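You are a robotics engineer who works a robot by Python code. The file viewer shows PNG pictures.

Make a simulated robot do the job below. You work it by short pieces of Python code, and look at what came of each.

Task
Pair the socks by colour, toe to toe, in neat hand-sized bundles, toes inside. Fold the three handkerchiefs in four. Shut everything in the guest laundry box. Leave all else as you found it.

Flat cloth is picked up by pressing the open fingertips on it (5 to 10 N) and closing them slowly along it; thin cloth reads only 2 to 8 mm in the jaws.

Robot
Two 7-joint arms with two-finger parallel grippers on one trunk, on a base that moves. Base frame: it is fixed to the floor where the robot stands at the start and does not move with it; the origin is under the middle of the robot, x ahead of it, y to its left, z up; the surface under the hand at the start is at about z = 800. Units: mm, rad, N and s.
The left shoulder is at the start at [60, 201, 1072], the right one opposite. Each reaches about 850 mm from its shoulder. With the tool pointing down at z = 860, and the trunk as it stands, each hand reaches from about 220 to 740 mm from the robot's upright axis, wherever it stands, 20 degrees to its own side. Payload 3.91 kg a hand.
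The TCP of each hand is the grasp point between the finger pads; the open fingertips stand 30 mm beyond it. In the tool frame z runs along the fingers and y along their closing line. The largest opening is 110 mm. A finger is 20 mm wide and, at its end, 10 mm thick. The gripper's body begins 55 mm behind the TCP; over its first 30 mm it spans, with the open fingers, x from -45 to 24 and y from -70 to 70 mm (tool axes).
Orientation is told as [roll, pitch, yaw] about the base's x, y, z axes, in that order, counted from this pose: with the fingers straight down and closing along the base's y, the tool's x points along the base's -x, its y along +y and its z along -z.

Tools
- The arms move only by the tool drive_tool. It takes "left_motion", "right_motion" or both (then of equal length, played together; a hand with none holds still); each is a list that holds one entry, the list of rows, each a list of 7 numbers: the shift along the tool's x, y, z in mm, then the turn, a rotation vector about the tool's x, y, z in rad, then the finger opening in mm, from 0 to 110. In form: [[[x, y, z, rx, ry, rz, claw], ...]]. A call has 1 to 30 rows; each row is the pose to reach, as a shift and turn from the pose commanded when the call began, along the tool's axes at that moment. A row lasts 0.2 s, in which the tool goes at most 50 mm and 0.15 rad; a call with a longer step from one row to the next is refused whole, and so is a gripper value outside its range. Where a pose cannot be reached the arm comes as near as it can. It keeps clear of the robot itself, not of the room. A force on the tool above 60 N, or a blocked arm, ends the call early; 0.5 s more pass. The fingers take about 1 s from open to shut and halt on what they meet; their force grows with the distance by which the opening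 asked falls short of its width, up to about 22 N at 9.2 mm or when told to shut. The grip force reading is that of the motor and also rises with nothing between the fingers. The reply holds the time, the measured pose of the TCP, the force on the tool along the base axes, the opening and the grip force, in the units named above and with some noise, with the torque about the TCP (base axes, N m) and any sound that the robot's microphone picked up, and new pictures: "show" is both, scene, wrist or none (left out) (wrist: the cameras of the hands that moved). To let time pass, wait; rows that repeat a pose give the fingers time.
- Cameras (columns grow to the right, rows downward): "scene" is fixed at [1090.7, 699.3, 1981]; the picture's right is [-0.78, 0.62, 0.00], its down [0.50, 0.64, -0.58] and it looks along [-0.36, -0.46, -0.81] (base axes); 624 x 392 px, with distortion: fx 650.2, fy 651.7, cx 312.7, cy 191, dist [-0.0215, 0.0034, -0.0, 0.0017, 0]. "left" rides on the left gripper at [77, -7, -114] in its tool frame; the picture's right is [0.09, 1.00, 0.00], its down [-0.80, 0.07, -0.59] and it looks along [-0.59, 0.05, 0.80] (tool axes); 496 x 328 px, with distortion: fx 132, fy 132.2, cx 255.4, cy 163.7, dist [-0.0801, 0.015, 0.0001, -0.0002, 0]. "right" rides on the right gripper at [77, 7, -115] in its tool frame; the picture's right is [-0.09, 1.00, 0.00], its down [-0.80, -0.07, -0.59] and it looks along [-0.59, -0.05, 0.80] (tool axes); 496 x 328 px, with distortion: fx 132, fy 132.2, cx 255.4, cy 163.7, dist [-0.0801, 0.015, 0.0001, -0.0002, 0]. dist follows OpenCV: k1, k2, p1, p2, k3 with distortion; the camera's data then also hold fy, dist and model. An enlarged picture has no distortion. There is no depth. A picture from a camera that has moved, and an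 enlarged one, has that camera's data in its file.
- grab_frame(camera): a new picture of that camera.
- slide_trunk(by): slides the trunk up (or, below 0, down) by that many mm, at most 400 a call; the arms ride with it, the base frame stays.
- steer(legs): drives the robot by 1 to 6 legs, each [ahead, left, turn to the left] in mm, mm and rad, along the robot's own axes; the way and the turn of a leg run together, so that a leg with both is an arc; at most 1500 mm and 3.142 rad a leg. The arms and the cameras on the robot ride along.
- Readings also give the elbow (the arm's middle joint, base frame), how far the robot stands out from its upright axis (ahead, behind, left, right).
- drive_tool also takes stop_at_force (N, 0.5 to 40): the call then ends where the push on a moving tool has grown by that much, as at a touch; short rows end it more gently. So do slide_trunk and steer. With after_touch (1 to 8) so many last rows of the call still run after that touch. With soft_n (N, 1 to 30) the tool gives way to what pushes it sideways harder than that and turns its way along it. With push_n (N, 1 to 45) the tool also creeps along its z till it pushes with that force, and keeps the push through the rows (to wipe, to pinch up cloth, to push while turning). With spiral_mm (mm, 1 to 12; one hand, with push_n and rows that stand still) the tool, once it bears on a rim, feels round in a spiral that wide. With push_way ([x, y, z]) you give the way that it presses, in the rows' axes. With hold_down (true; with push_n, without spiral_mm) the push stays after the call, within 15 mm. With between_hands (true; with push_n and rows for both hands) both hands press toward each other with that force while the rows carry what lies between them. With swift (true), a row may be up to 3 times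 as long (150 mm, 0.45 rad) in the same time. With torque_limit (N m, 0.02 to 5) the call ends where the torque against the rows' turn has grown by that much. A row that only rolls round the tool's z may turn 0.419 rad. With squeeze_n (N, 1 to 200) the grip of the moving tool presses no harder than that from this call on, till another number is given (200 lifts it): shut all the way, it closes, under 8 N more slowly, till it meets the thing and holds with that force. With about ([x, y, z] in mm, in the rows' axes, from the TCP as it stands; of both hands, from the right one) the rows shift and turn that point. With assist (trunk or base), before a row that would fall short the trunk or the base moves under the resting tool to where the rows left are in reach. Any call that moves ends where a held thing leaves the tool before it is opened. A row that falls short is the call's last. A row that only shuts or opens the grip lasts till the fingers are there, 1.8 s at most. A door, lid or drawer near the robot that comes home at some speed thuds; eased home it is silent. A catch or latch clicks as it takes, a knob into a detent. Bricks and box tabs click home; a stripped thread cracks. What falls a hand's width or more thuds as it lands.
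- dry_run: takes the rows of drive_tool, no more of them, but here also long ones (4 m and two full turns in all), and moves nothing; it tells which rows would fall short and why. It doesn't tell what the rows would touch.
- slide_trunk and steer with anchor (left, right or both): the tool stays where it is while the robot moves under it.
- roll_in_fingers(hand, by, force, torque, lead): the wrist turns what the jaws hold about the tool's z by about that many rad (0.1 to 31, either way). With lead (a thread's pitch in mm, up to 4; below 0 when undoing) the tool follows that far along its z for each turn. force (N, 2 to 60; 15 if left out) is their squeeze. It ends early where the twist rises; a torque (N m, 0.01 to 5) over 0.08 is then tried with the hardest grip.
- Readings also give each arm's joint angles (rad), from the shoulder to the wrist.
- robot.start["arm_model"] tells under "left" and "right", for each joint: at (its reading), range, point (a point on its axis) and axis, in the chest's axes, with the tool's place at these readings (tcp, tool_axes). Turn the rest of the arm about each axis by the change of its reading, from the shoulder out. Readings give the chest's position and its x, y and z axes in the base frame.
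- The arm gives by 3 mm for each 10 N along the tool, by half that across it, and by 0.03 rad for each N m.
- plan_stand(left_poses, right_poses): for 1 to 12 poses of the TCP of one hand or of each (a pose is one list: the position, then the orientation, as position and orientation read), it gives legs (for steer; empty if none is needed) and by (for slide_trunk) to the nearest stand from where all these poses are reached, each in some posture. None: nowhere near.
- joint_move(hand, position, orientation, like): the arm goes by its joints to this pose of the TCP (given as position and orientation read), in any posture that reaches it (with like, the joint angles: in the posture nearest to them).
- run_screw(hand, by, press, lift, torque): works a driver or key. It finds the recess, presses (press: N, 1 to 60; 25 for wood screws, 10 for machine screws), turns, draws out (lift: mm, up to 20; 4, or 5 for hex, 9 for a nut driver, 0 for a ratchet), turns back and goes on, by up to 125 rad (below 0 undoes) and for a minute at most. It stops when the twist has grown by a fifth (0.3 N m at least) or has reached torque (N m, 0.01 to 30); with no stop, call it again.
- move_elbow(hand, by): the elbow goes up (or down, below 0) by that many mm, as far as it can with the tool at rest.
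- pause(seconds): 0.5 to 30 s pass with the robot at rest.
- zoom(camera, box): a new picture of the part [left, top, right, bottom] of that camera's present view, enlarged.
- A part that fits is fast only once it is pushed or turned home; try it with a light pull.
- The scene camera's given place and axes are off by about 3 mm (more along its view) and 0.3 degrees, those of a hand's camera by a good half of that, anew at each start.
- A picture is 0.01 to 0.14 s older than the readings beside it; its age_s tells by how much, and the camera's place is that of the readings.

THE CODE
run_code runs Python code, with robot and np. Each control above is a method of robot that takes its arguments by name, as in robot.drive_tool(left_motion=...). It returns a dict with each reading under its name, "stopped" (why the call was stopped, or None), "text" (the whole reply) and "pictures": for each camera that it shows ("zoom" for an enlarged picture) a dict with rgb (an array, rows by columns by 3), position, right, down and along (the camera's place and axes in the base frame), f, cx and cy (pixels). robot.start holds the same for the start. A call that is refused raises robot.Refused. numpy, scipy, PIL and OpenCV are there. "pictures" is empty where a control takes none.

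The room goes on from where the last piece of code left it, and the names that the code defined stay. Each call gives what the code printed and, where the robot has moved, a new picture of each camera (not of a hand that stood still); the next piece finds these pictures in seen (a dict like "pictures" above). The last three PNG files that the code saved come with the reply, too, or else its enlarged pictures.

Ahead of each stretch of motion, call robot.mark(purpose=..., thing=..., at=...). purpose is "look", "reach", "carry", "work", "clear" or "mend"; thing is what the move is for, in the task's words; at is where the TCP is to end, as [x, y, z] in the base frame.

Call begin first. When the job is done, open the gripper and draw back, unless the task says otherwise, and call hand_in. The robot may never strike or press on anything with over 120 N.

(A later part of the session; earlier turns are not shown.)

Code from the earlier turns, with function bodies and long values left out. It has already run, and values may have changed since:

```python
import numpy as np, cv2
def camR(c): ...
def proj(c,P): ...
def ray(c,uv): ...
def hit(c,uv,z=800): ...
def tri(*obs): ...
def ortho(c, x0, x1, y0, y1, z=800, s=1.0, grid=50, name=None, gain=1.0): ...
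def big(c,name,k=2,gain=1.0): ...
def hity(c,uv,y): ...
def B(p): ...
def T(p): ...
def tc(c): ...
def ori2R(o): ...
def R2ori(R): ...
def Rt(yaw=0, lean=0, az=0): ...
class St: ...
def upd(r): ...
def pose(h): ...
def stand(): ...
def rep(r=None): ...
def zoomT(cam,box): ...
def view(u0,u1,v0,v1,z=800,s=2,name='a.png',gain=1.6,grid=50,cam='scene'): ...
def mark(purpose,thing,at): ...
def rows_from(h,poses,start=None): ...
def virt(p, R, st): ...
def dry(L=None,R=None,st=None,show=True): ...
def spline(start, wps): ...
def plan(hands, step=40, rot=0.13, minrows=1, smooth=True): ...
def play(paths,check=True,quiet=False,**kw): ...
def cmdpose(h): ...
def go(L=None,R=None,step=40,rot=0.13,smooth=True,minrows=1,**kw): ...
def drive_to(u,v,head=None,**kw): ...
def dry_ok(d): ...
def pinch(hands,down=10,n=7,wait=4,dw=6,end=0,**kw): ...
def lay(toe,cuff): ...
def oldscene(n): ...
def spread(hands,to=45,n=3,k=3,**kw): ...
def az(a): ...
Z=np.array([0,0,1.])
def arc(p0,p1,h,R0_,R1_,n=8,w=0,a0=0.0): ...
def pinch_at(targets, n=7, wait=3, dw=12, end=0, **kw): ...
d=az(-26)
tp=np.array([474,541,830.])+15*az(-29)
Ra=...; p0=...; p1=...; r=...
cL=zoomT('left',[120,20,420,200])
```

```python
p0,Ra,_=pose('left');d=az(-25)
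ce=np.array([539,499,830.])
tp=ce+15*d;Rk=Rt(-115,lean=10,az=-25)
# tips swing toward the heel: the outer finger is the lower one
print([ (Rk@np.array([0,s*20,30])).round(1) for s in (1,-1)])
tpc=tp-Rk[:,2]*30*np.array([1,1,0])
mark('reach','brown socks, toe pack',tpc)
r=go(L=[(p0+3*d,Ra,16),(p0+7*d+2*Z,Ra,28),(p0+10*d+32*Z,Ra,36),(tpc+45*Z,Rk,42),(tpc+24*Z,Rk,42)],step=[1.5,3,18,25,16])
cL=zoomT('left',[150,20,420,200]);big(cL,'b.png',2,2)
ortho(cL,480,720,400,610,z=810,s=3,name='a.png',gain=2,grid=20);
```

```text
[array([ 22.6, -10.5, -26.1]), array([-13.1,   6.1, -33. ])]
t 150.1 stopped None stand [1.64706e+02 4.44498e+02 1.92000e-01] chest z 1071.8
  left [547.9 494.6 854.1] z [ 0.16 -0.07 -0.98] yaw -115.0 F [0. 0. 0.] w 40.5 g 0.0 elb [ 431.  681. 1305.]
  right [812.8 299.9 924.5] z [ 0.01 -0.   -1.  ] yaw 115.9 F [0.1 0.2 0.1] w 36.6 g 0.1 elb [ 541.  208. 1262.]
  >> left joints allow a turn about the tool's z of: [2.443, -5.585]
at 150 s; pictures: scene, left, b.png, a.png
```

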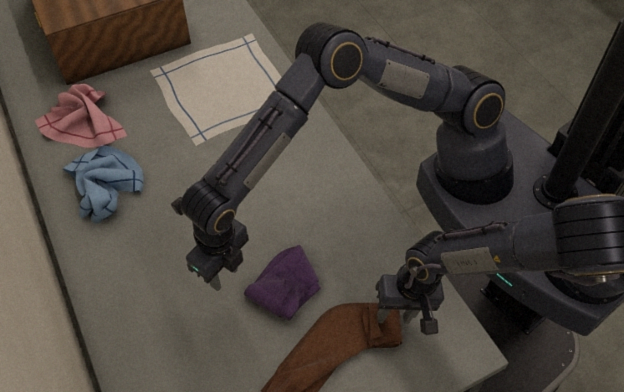

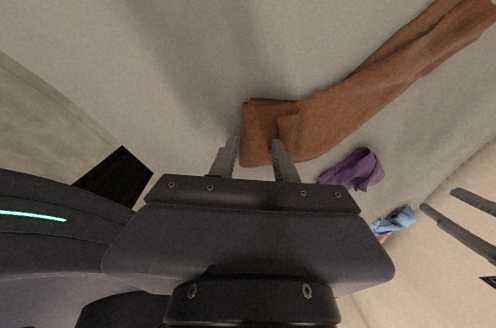

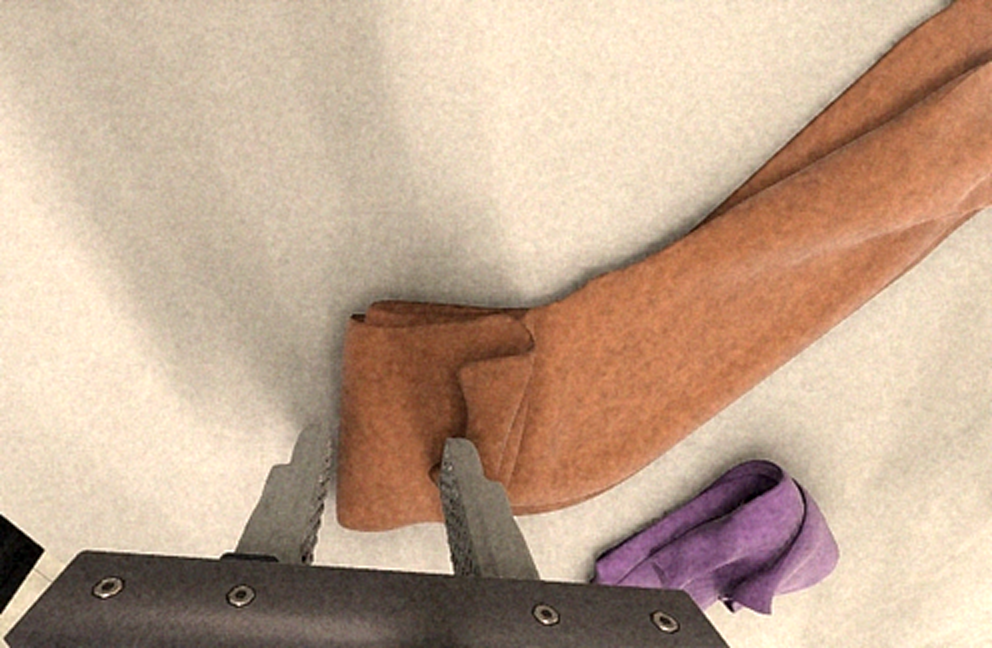

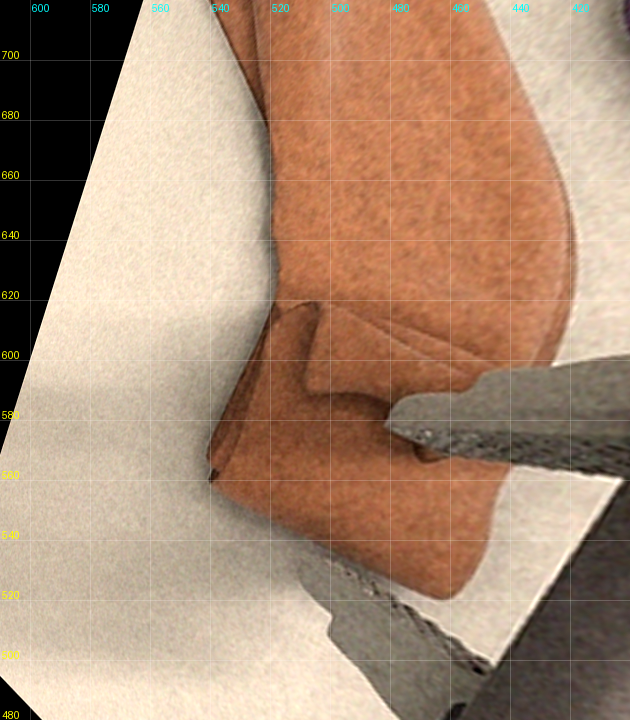

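```python
r=pinch_at({'left':(tpc+[-1,0.5,8],Rk)},dw=14,n=6)
cL=zoomT('left',[150,20,420,200]);big(cL,'b.png',2,2)
cz,raw=view(480,860,340,640,z=810,s=2,gain=2.0)
```

```text
t 157.0 stopped None stand [1.64706e+02 4.44498e+02 1.92000e-01] chest z 1071.9
  left [548.1 494.6 837.1] z [ 0.16 -0.08 -0.98] yaw -115.2 F [0.8 0.1 6.3] w 7.7 g 8.0 elb [ 440.  673. 1296.]
  right [812.6 299.9 924.8] z [ 0.01 -0.   -1.  ] yaw 115.9 F [0.3 0.2 0. ] w 36.6 g 0.1 elb [ 541.  208. 1262.]
  >> left joints allow a turn about the tool's z of: [2.443, -5.585]
at 157 s; pictures: scene, left, b.png, a.png
```

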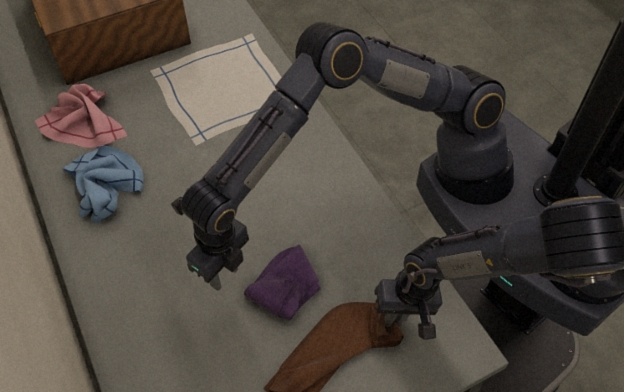

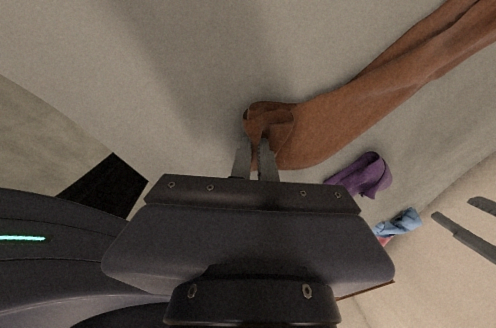

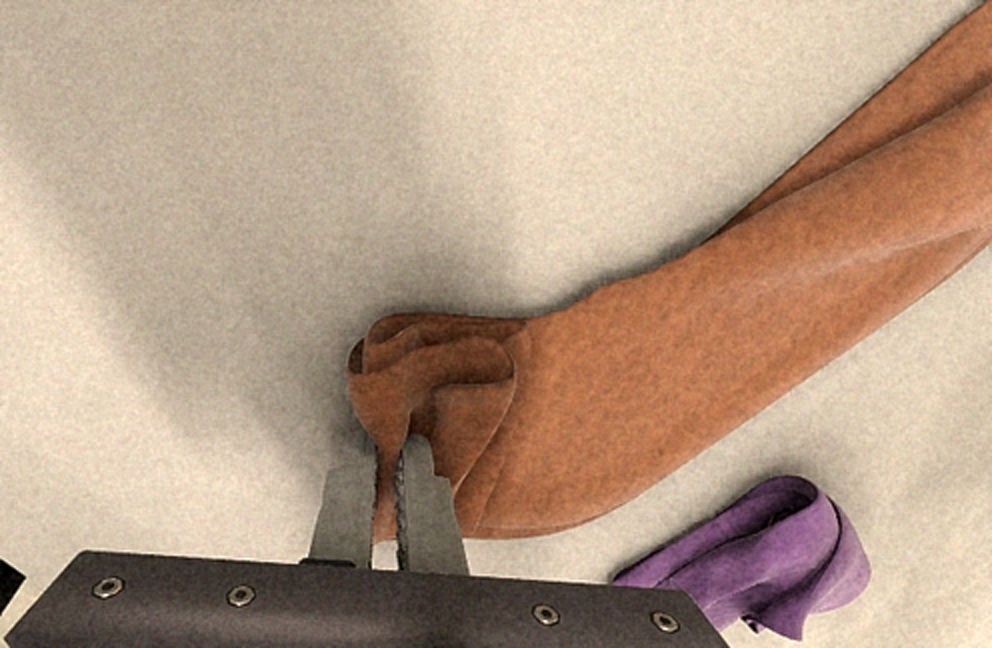

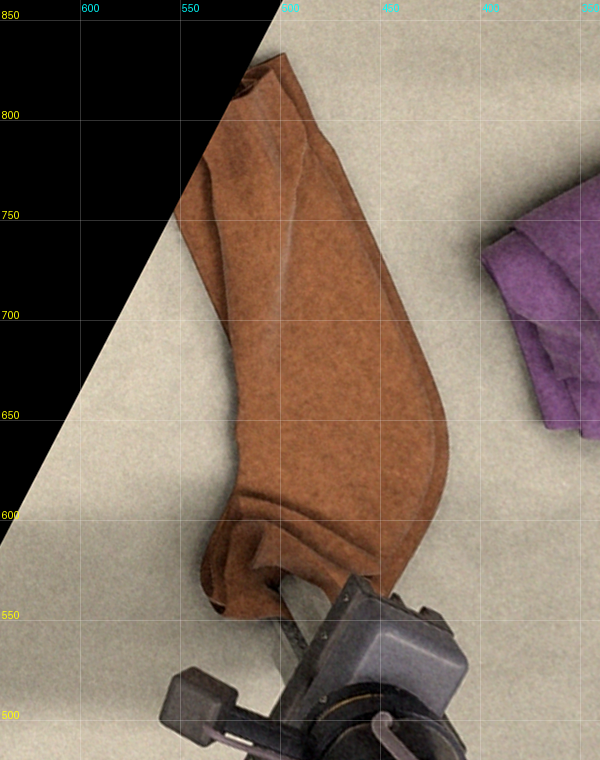

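```python
def tip(h):
    p,R,w=pose(h);return p+30*R[:,2]
def bytip(wps): return [(np.asarray(p,float)-30*R[:,2],R,w) for p,R,w in wps]
t0=tip('left');Ra=pose('left')[1];t1=np.array([664,481,826.]);Rb=Rt(-76,lean=-22,az=14)
mark('work','brown socks',t1-30*Rb[:,2])
r=go(L=bytip(arc(t0,t1,48,Ra,Rb,n=6)),step=14,rot=0.1)
cL=zoomT('left',[120,10,420,200]);big(cL,'b.png',2,2)
cz,raw=view(480,860,340,640,z=810,s=2,gain=2.0)
```

```text
t 160.2 stopped None stand [1.64706e+02 4.44498e+02 1.92000e-01] chest z 1071.9
  left [673.9 484.8 853.4] z [-0.36 -0.09 -0.93] yaw -75.5 F [0.3 0.1 0.5] w 7.0 g 6.6 elb [ 509.  660. 1175.]
  right [812.4 299.8 924.8] z [ 0.01 -0.   -1.  ] yaw 115.9 F [0.  0.5 0.1] w 36.6 g 0.0 elb [ 540.  208. 1262.]
  >> left joints allow a turn about the tool's z of: [2.443, -4.363]
at 161 s; pictures: scene, left, b.png, a.png
```

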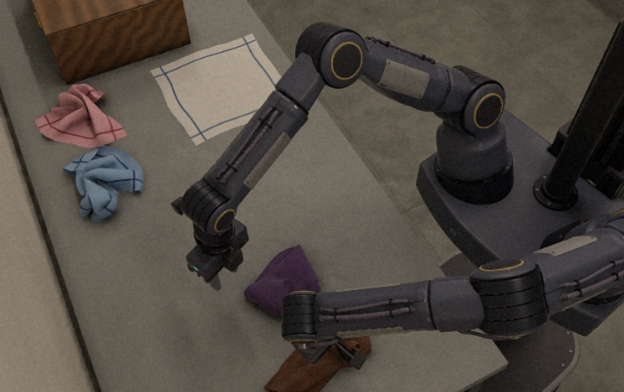

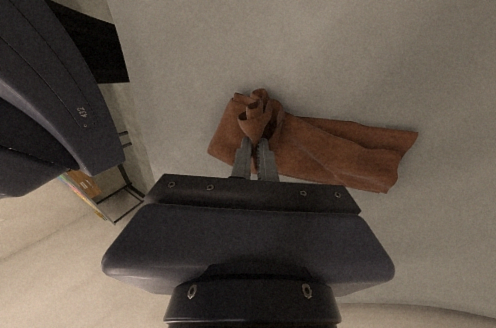

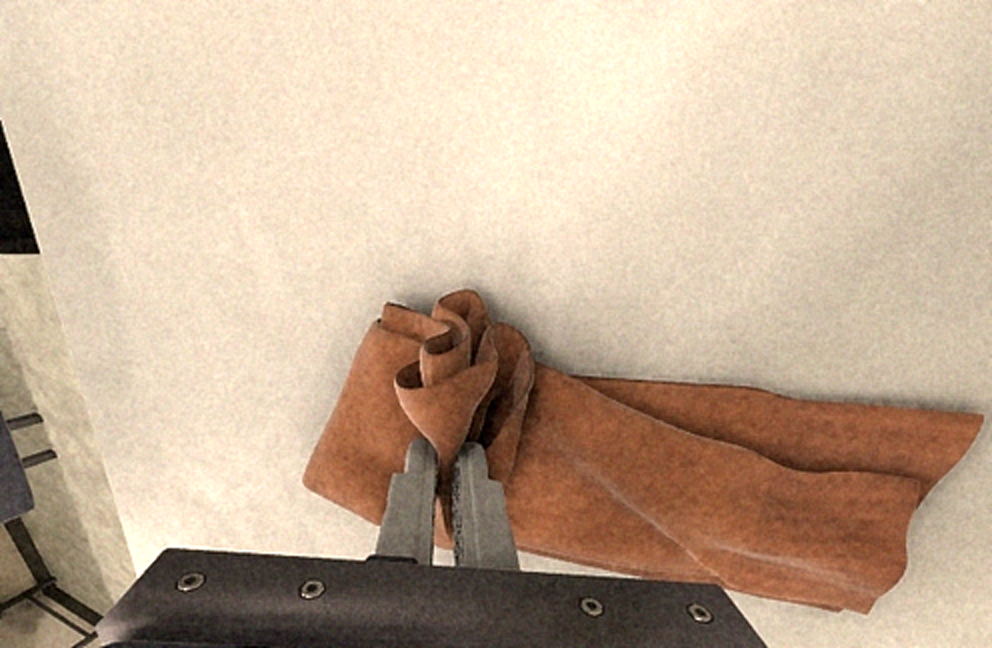

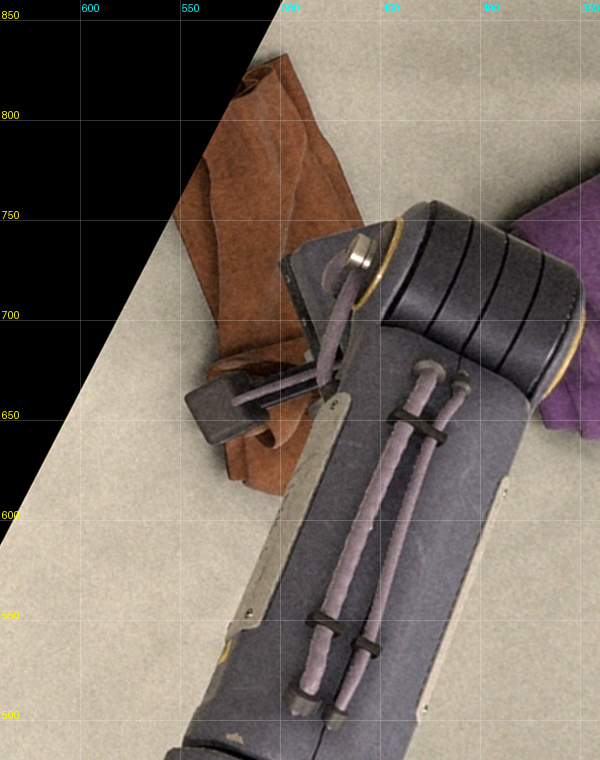

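```python
p0,Ra,_=pose('left');d=az(18)
mark('work','brown socks',p0+16*d)
r=go(L=[(p0+16*d+1*Z,Ra,0)],step=8,quiet=True)
p0=p0+16*d+1*Z
mark('clear','brown socks',[520,600,940])
r=go(L=[(p0+3*d,Ra,18),(p0+8*d+1*Z,Ra,28),(p0+30*d+3*Z,Ra,30),(p0+38*d+50*Z,Rt(-72,lean=-15,az=14),40),(np.array([600,600,945.]),Rt(-45),80),(np.array([520,610,950.]),Rt(-20),105)],step=[1.5,3,12,22,42,42])
cz,raw=view(540,860,340,640,z=815,s=2.5,gain=2.0)
```

```text
t 166.2 stopped None stand [1.64706e+02 4.44498e+02 1.92000e-01] chest z 1071.4
  left [519.7 610.8 949.3] z [ 0.  0. -1.] yaw -20.0 F [ 0.   0.  -0.2] w 105.1 g 0.0 elb [ 327.  736. 1369.]
  right [812.6 300.2 924.8] z [ 0.01 -0.   -1.  ] yaw 115.9 F [-0.2  0.2  0.2] w 36.6 g 0.0 elb [ 541.  208. 1261.]
  >> left joints allow a turn about the tool's z of: [3.84, -4.189]
at 166 s; pictures: scene, left, a.png
```

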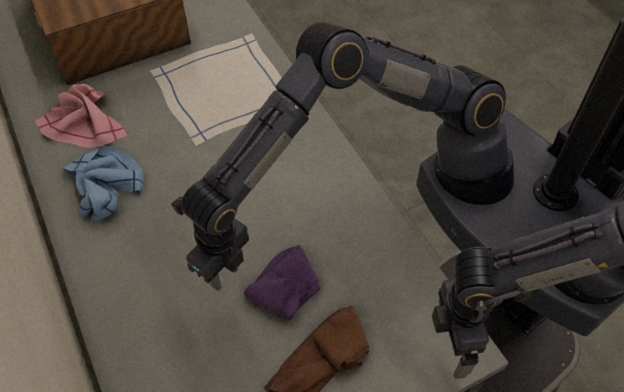

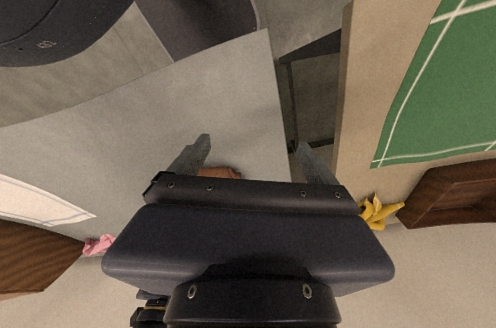

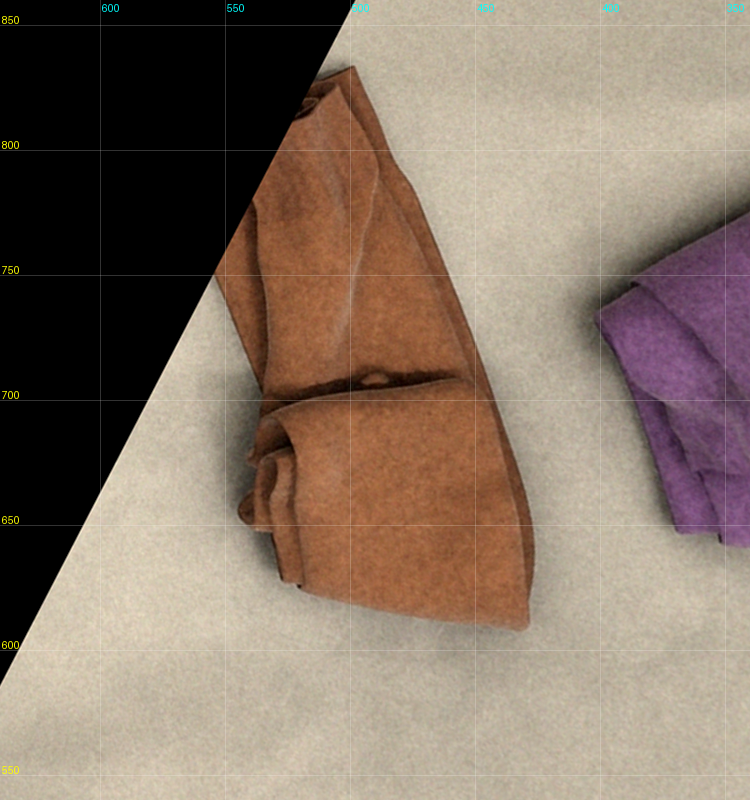

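```python
for uv in [(983,415),(870,613),(918,480)]: print(hit(cL,np.array(uv)/2,805).round())
ce=np.array([813,523,800.]);d=az(203)
Rk=Rt(113,lean=9,az=203)
tt=ce+16*d
mark('reach','brown socks, cuffs',tt-30*Rk[:,2])
r=go(R=bytip([(tt+[0,-25,65],Rk,40),(tt+22*Z,Rk,40)]),step=[40,22])
cR=zoomT('right',[170,30,460,220]);ortho(cR,600,880,400,610,z=804,s=3,name='b.png',gain=2,grid=20);big(cR,'a.png',2,2)
```

```text
[799. 567. 805.]
[835. 498. 805.]
[803. 545. 805.]
t 168.9 stopped None stand [1.64706e+02 4.44498e+02 1.92000e-01] chest z 1071.4
  left [519.7 611.  949.6] z [ 0.  0. -1.] yaw -20.2 F [ 0.2 -0.2 -0.1] w 105.1 g 0.1 elb [ 327.  736. 1369.]
  right [801.7 518.1 851.5] z [-0.14 -0.06 -0.99] yaw 113.4 F [-0.   0.1  0.2] w 39.7 g 0.0 elb [ 577.  368. 1143.]
  >> right joints allow a turn about the tool's z of: [4.538, -1.571]
at 169 s; pictures: scene, right, b.png, a.png
```

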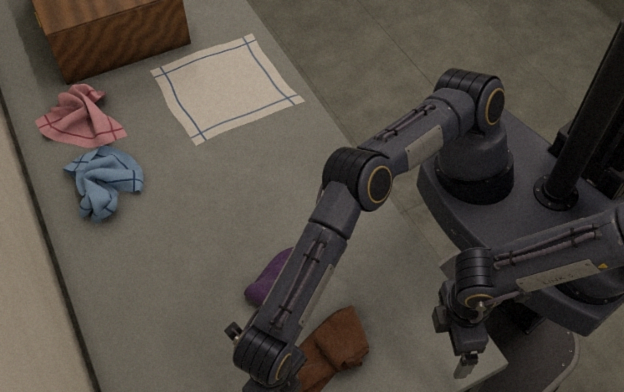

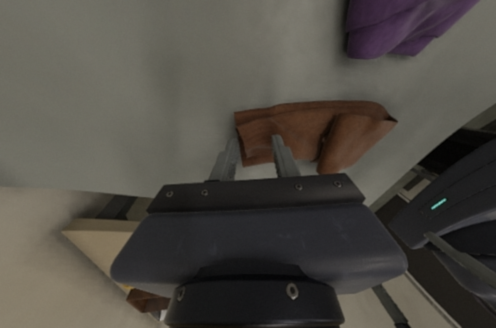

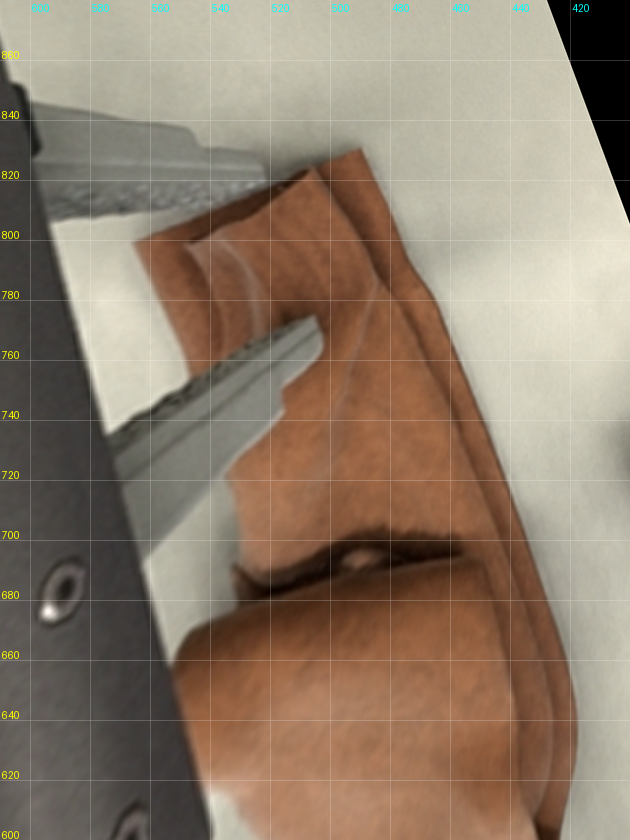

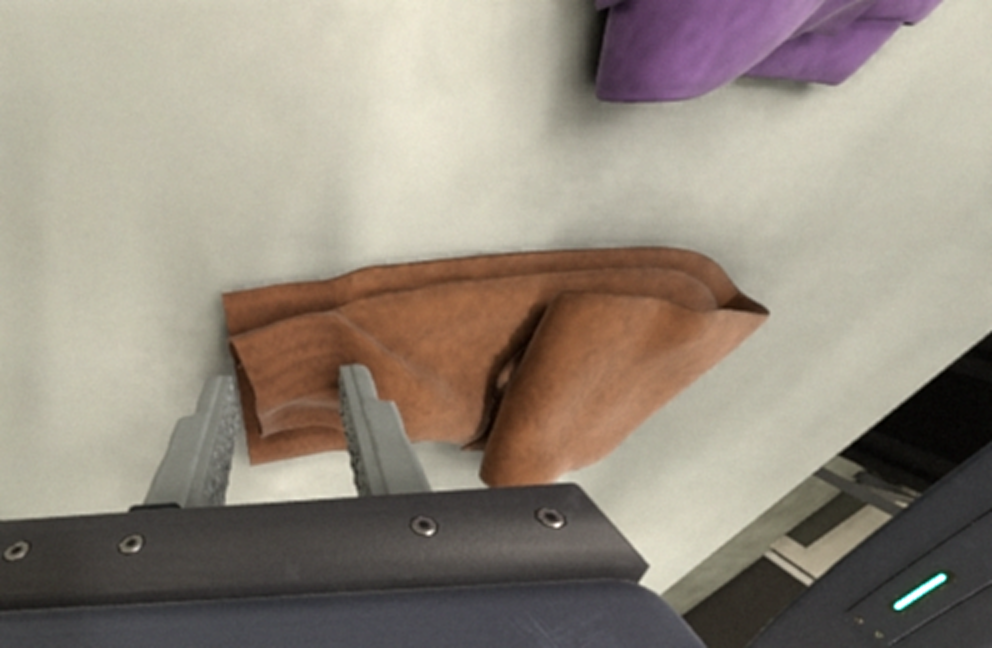

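```python
ce=np.array([816,524,800.]);Rk=Rt(113,lean=11,az=203);tt=ce+17*d+9*Z
r=pinch_at({'right':(tt-30*Rk[:,2],Rk)},dw=10,n=7)
cR=zoomT('right',[170,30,460,220]);ortho(cR,580,880,400,610,z=810,s=3,name='b.png',gain=2,grid=20);big(cR,'a.png',2,2)
```

```text
t 172.1 stopped None stand [1.64706e+02 4.44498e+02 1.92000e-01] chest z 1071.4
  left [519.5 611.1 949.6] z [ 0.  0. -1.] yaw -20.2 F [ 0.   0.  -0.3] w 105.1 g 0.2 elb [ 327.  736. 1369.]
  right [804.3 519.  833.3] z [-0.18 -0.07 -0.98] yaw 113.0 F [-1.8  0.   7.2] w 4.5 g 22.0 elb [ 579.  379. 1111.]
  >> right joints allow a turn about the tool's z of: [4.538, -1.571]
at 172 s; pictures: scene, right, b.png, a.png
```

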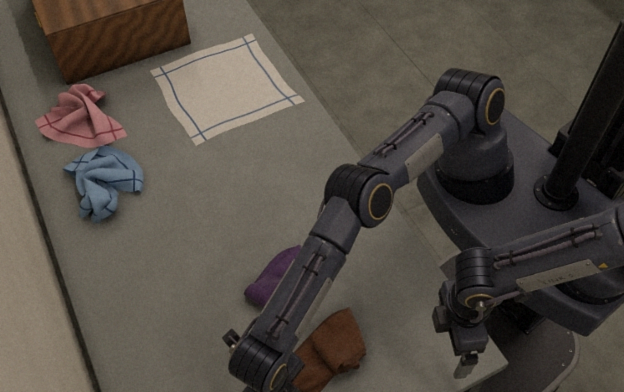

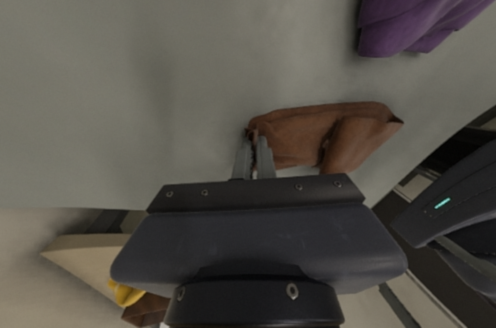

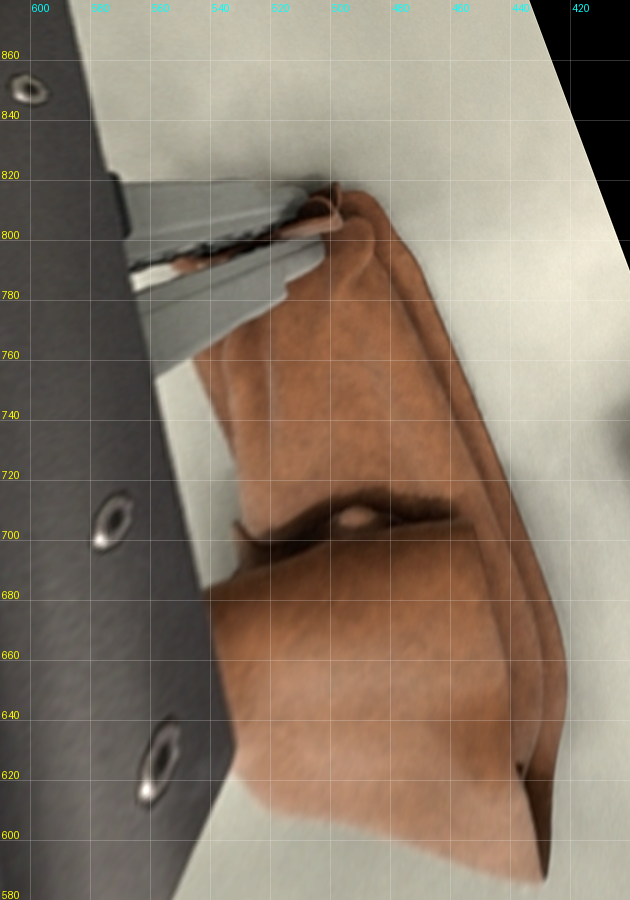

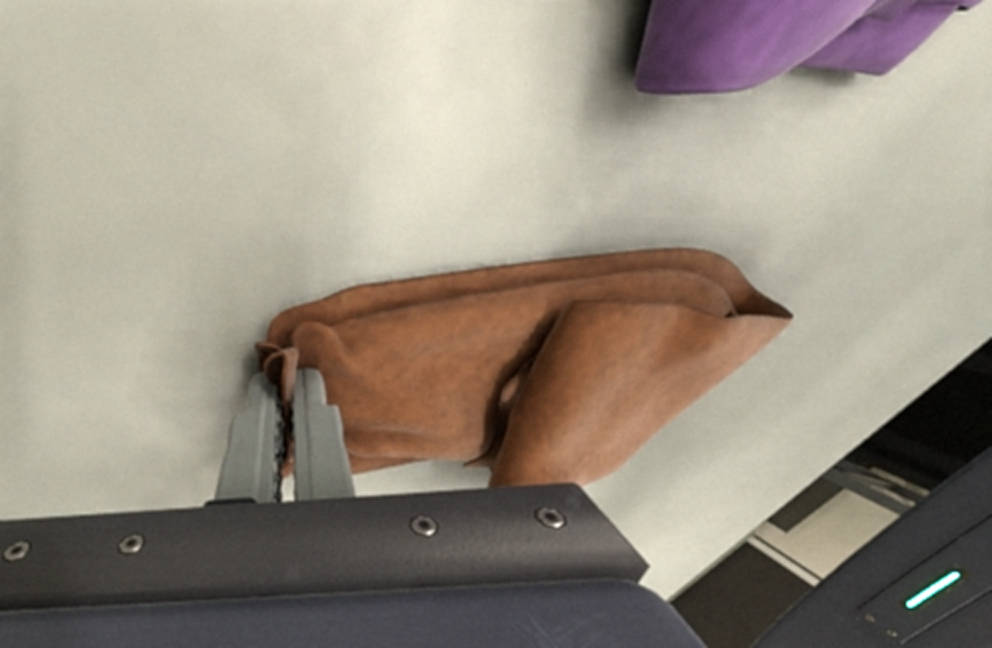

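```python
t0=tip('right');Ra=pose('right')[1];t1=np.array([655,480,833.]);Rb=Rt(98,lean=-18,az=188)
mark('work','brown socks',t1-30*Rb[:,2])
r=go(R=bytip(arc(t0,t1,60,Ra,Rb,n=8)),step=15,rot=0.1)
cR=zoomT('right',[100,10,400,220]);big(cR,'a.png',2,2)
cz,raw=view(540,860,340,640,z=815,s=2.5,gain=2.0,name='b.png')
```

```text
t 176.0 stopped None stand [1.64706e+02 4.44498e+02 1.92000e-01] chest z 1071.4
  left [519.7 611.  949.6] z [ 0.  0. -1.] yaw -20.2 F [0.1 0.1 0. ] w 105.1 g 0.1 elb [ 328.  736. 1369.]
  right [645.7 478.6 859.8] z [ 0.31  0.04 -0.95] yaw 98.1 F [0.6 0.4 0.3] w 4.3 g 22.7 elb [ 460.  369. 1325.]
  >> right joints allow a turn about the tool's z of: [5.061, -2.967]
at 178 s; pictures: scene, right, a.png, b.png
```

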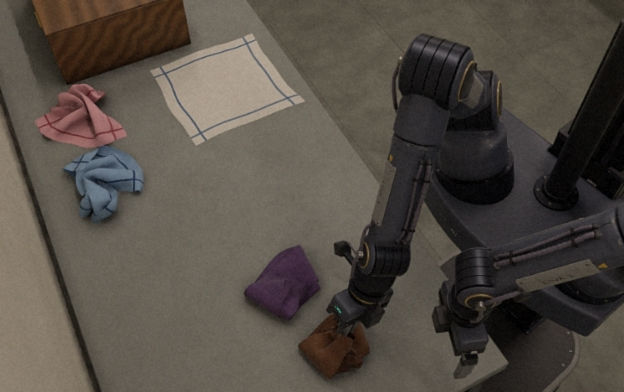

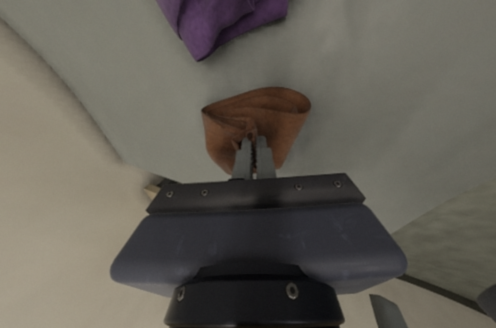

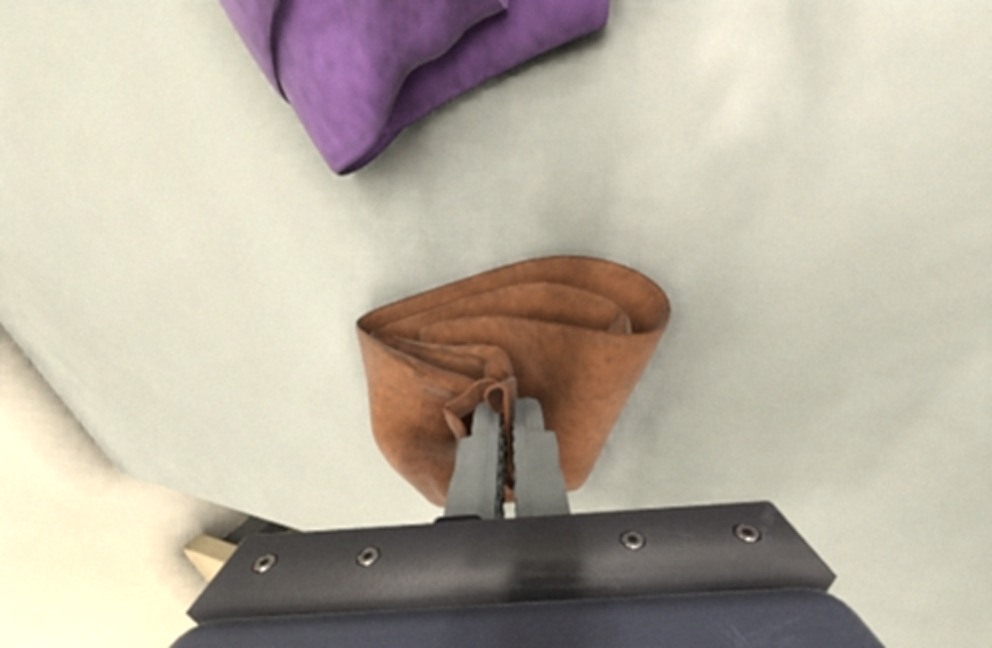

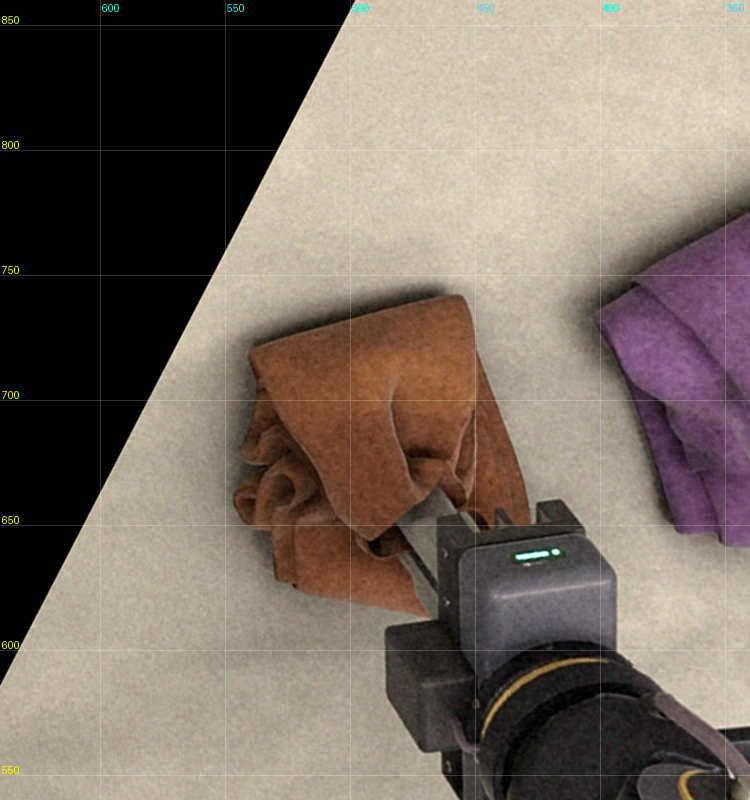

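```python
p0,Ra,_=pose('right');d=az(183)
p0=p0+[-22,6,0]
mark('work','brown socks',p0)
r=go(R=[(p0,Ra,0)],step=8,quiet=True)
mark('clear','brown socks',[600,330,960])
r=go(R=[(p0+3*d,Ra,16),(p0+8*d,Ra,26),(p0+26*d-2*Z,Ra,28),(p0+36*d+45*Z,Ra,34),(np.array([590,330,960.]),Rt(70),60)],step=[1.5,3,12,22,40])
cz,raw=view(540,860,200,600,z=815,s=2.5,gain=2.0,name='b.png')
```

```text
t 183.1 stopped None stand [1.64706e+02 4.44498e+02 1.92000e-01] chest z 1071.4
  left [519.7 610.6 949.6] z [ 0.  0. -1.] yaw -20.2 F [-0.1 -0.1  0.1] w 105.1 g 0.1 elb [ 328.  736. 1368.]
  right [590.6 329.7 958.8] z [-0.    0.01 -1.  ] yaw 70.0 F [-0.   0.1  0.3] w 59.5 g 0.0 elb [ 396.  213. 1380.]
  >> right joints allow a turn about the tool's z of: [5.061, -2.618]
at 183 s; pictures: scene, right, b.png
```

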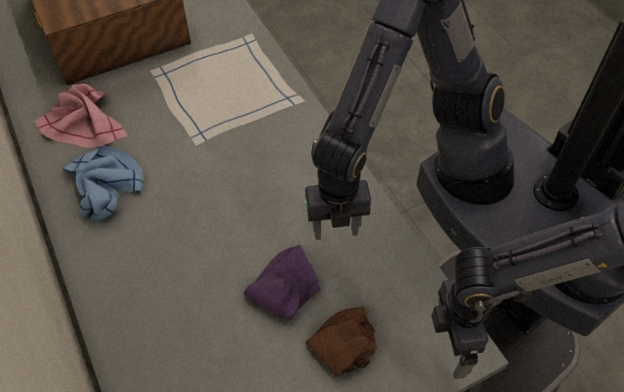

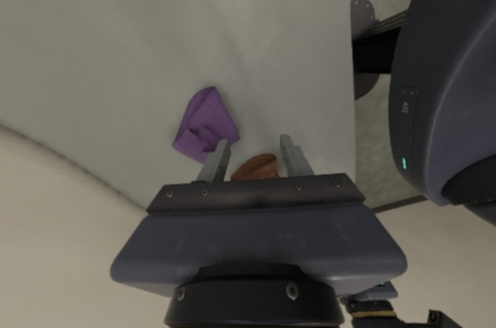

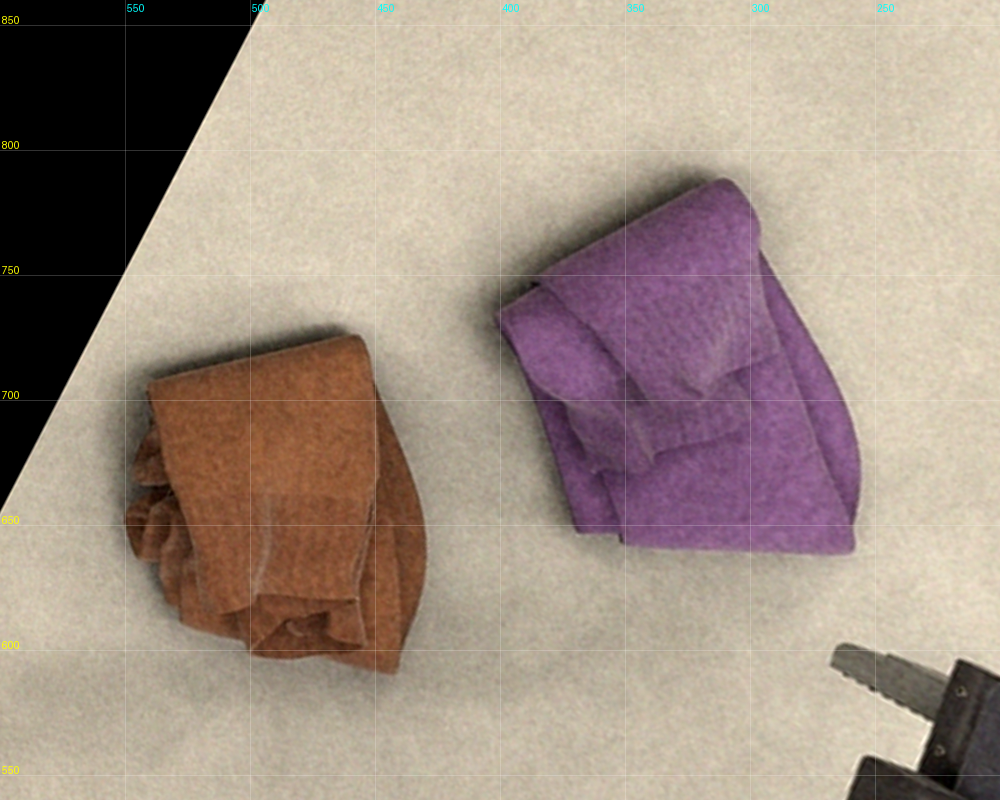

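```python
cR=zoomT('right',[160,75,260,175]);big(cR,'a.png',2,2)
cs=zoomT('scene',[235,235,390,385]);big(cs,'b.png',2,2.2)
cs2=zoomT('scene',[235,240,335,325]);big(cs2,'c.png',2,2.4)
```

```text
at 183 s; pictures: a.png, b.png, c.png
```

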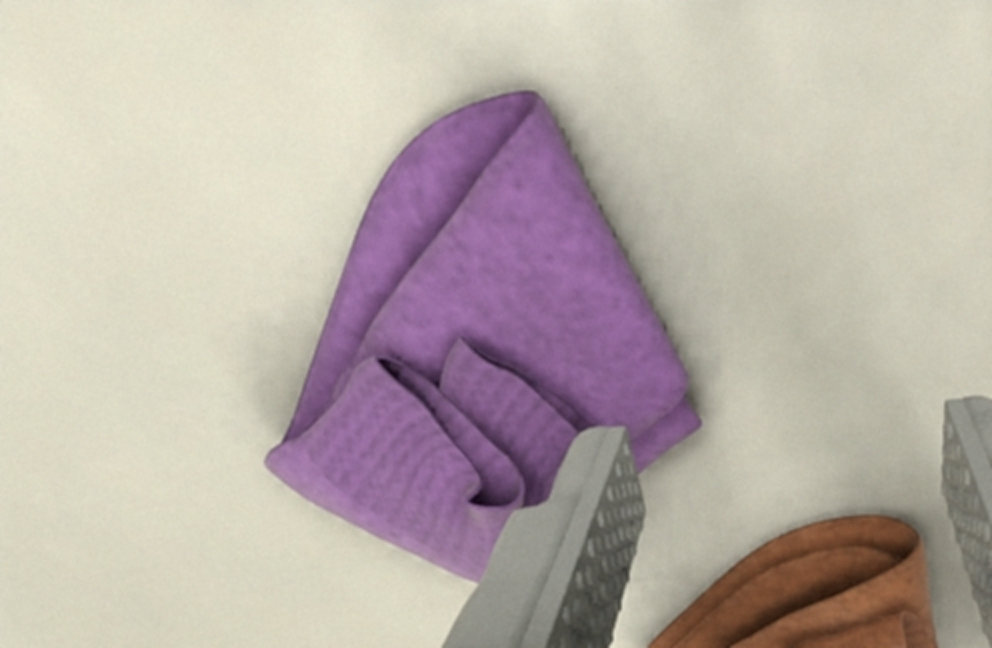

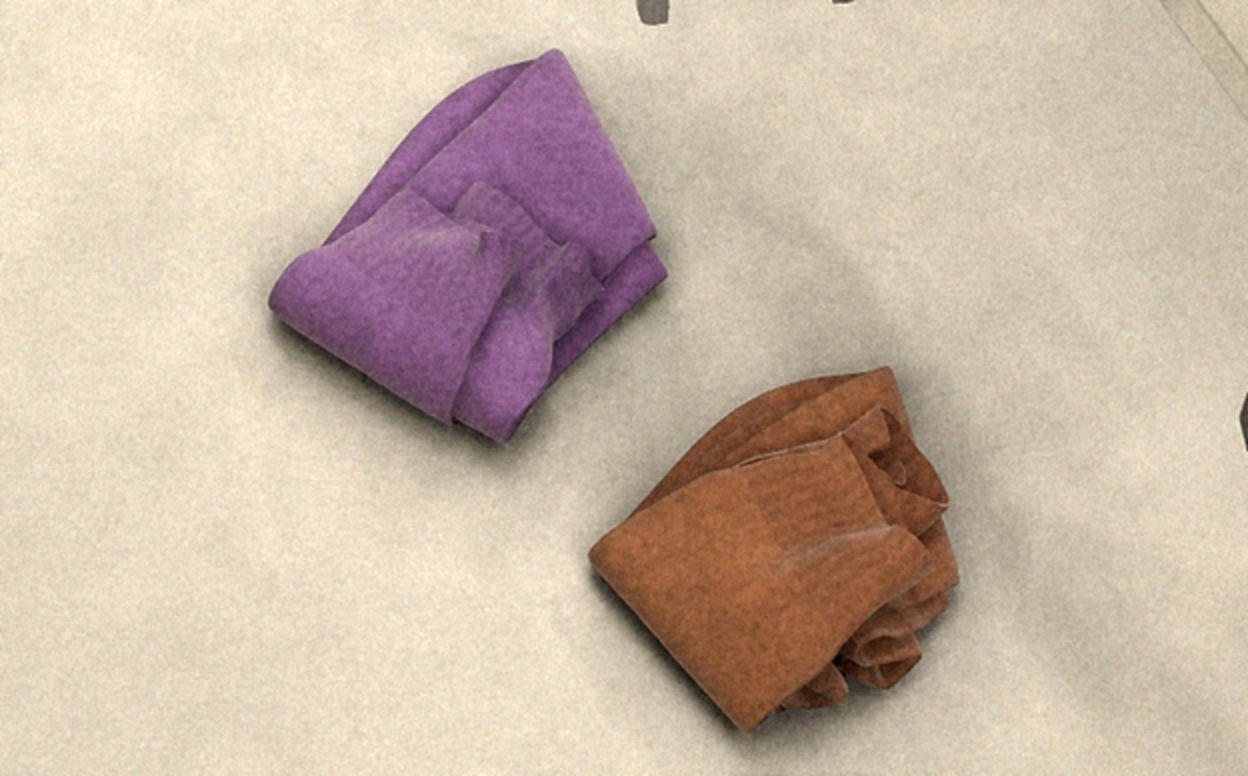

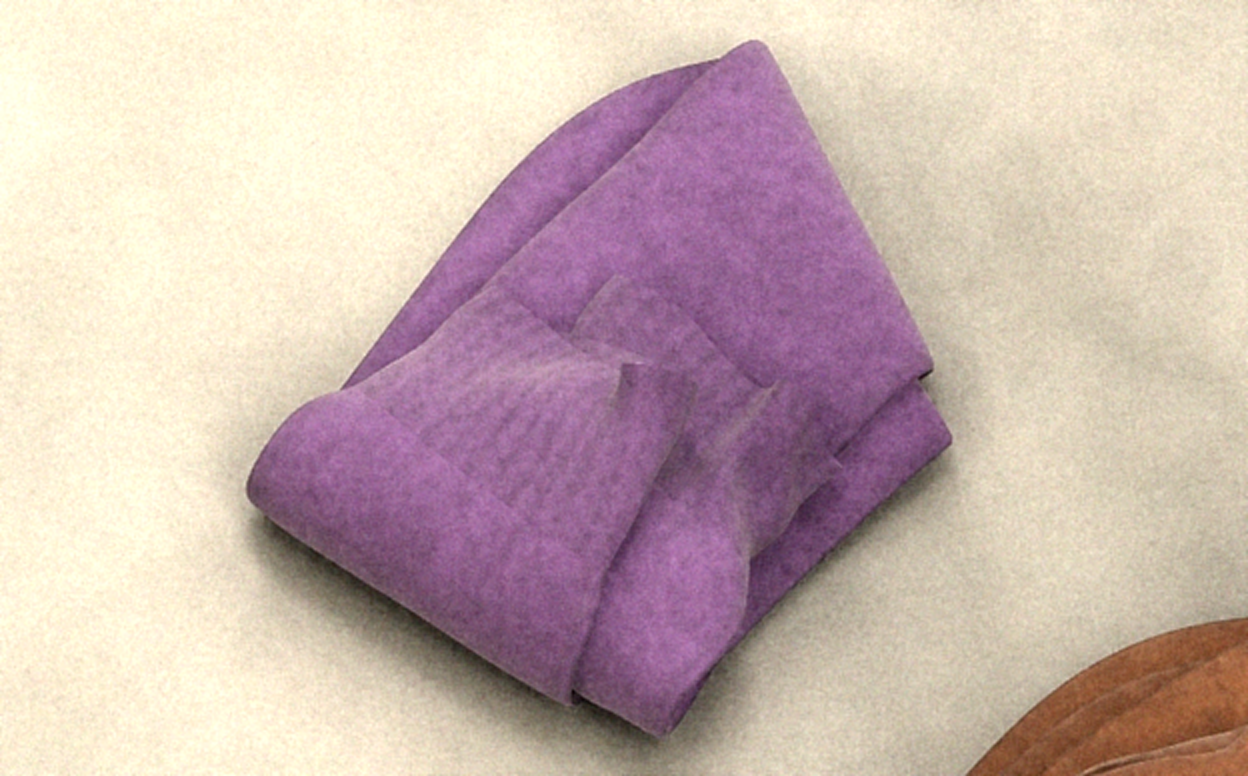

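```python
# correct the scene camera by the offset found against the hand cameras
SOFF=np.array([-6.,-1.5,0])
def fixs(c):
    d=dict(c);d['position']=c['position']+SOFF;return d
for n,a,b in [('outerR',(375,357),(500,285)),('outerTip',(472,500),(625,368)),('innerR',(460,340),(617,278)),('heel',(533,92),(755,42)),('creaseL',(700,425),(950,440))]:
    print(n,tri((cR,np.array(a)/2),(fixs(cs2),np.array(b)/2)))
```

```text
outerR (array([715.5154811 , 291.80969494, 827.00207371]), array([2.5, 2.5]))
outerTip (array([704.83111973, 337.01923242, 853.24656343]), array([1.2, 1.2]))
innerR (array([690.80350038, 299.50433059, 821.32525066]), array([2.3, 2.3]))
heel (array([632.93675822, 252.62105264, 808.19900393]), array([1.9, 1.9]))
creaseL (array([640.57211942, 363.15265888, 807.20855237]), array([1.7, 1.7]))
at 183 s; pictures: none, as the robot has not moved
```

```python
tp=np.array([710,325,830.])
mark('mend','purple socks, cuff',tp+12*Z)
r=go(R=[(tp+[-8,0,70],Rt(115),44),(tp+22*Z,Rt(118),44)],step=[40,16])
r=pinch_at({'right':(tp+14*Z,Rt(118))},dw=11,n=4)
cR=zoomT('right',[150,20,400,220]);big(cR,'a.png',2,2)
```

```text
t 185.5 stopped None stand [1.64706e+02 4.44498e+02 1.92000e-01] chest z 1071.4
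  left [519.9 610.5 949.7] z [ 0.  0. -1.] yaw -20.2 F [-0.1 -0.   0.1] w 105.1 g 0.1 elb [ 327.  736. 1369.]
  right [710.2 325.  851.7] z [-0. -0. -1.] yaw 117.8 F [0.2 0.  1.4] w 43.5 g 0.1 elb [ 523.  226. 1289.]
  >> right joints allow a turn about the tool's z of: [5.76, -1.745]
t 189.2 stopped None stand [1.64706e+02 4.44498e+02 1.92000e-01] chest z 1071.4
  left [519.6 610.6 949.6] z [ 0.  0. -1.] yaw -20.2 F [-0.2 -0.1  0. ] w 105.1 g 0.1 elb [ 327.  736. 1369.]
  right [710.7 325.  845.8] z [ 0.  0. -1.] yaw 118.1 F [0.4 0.6 3.9] w 5.0 g 22.4 elb [ 526.  225. 1285.]
  >> right joints allow a turn about the tool's z of: [5.76, -1.745]
at 190 s; pictures: scene, right, a.png
```

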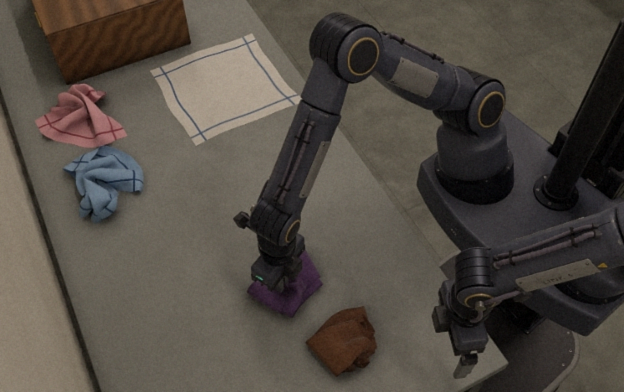

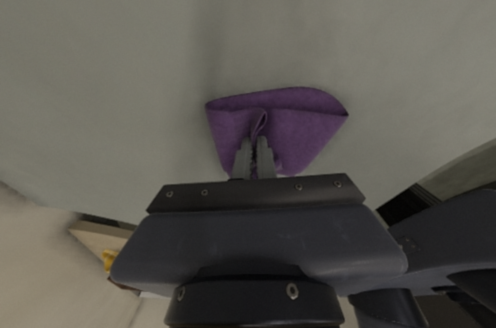

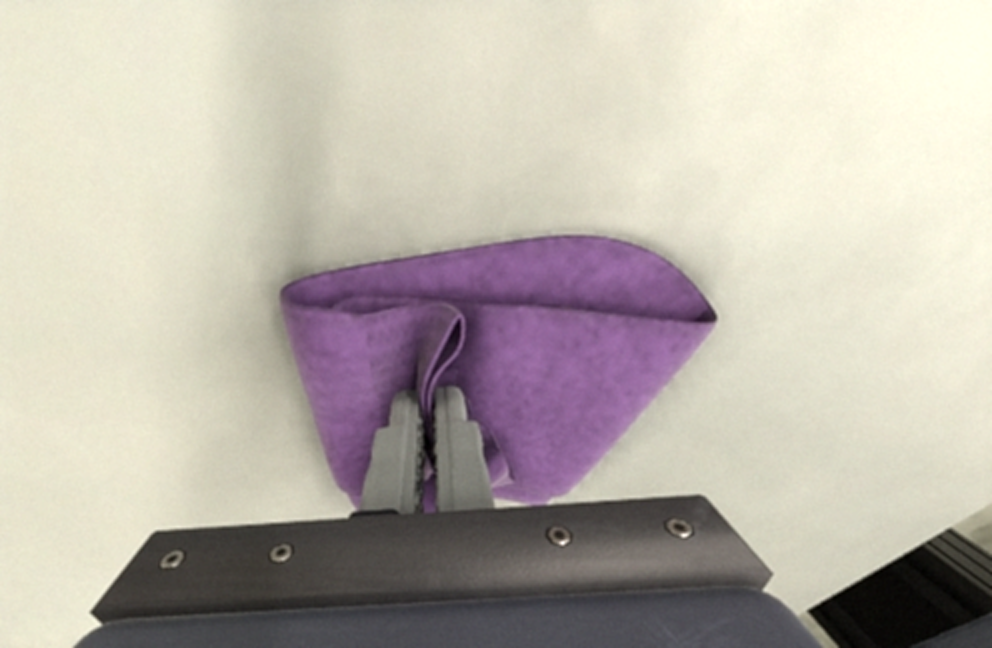

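```python
t0=tip('right');Rb=Rt(100,lean=-15,az=190);t1=np.array([640,302,824.])
mark('work','purple socks',t1-30*Rb[:,2])
r=go(R=bytip([(t0+[-6,-2,20],Rt(116),0),(np.array([668,310,840.]),Rt(106,lean=-10,az=196),0),(t1,Rb,0)]),step=11,rot=0.08)
cR=zoomT('right',[130,10,400,220]);big(cR,'a.png',2,2)
cz,raw=view(540,860,200,600,z=815,s=2.5,gain=2.0,name='b.png')
```

```text
t 191.9 stopped None stand [1.64706e+02 4.44498e+02 1.92000e-01] chest z 1071.4
  left [519.6 610.9 949.6] z [ 0.  0. -1.] yaw -20.2 F [-0.2  0.1 -0.2] w 105.1 g 0.0 elb [ 328.  736. 1369.]
  right [631.8 301.4 853.7] z [ 0.26  0.04 -0.97] yaw 100.0 F [0.5 0.1 0.7] w 4.8 g 22.5 elb [ 468.  257. 1342.]
  >> right joints allow a turn about the tool's z of: [5.934, -2.618]
at 194 s; pictures: scene, right, a.png, b.png
```

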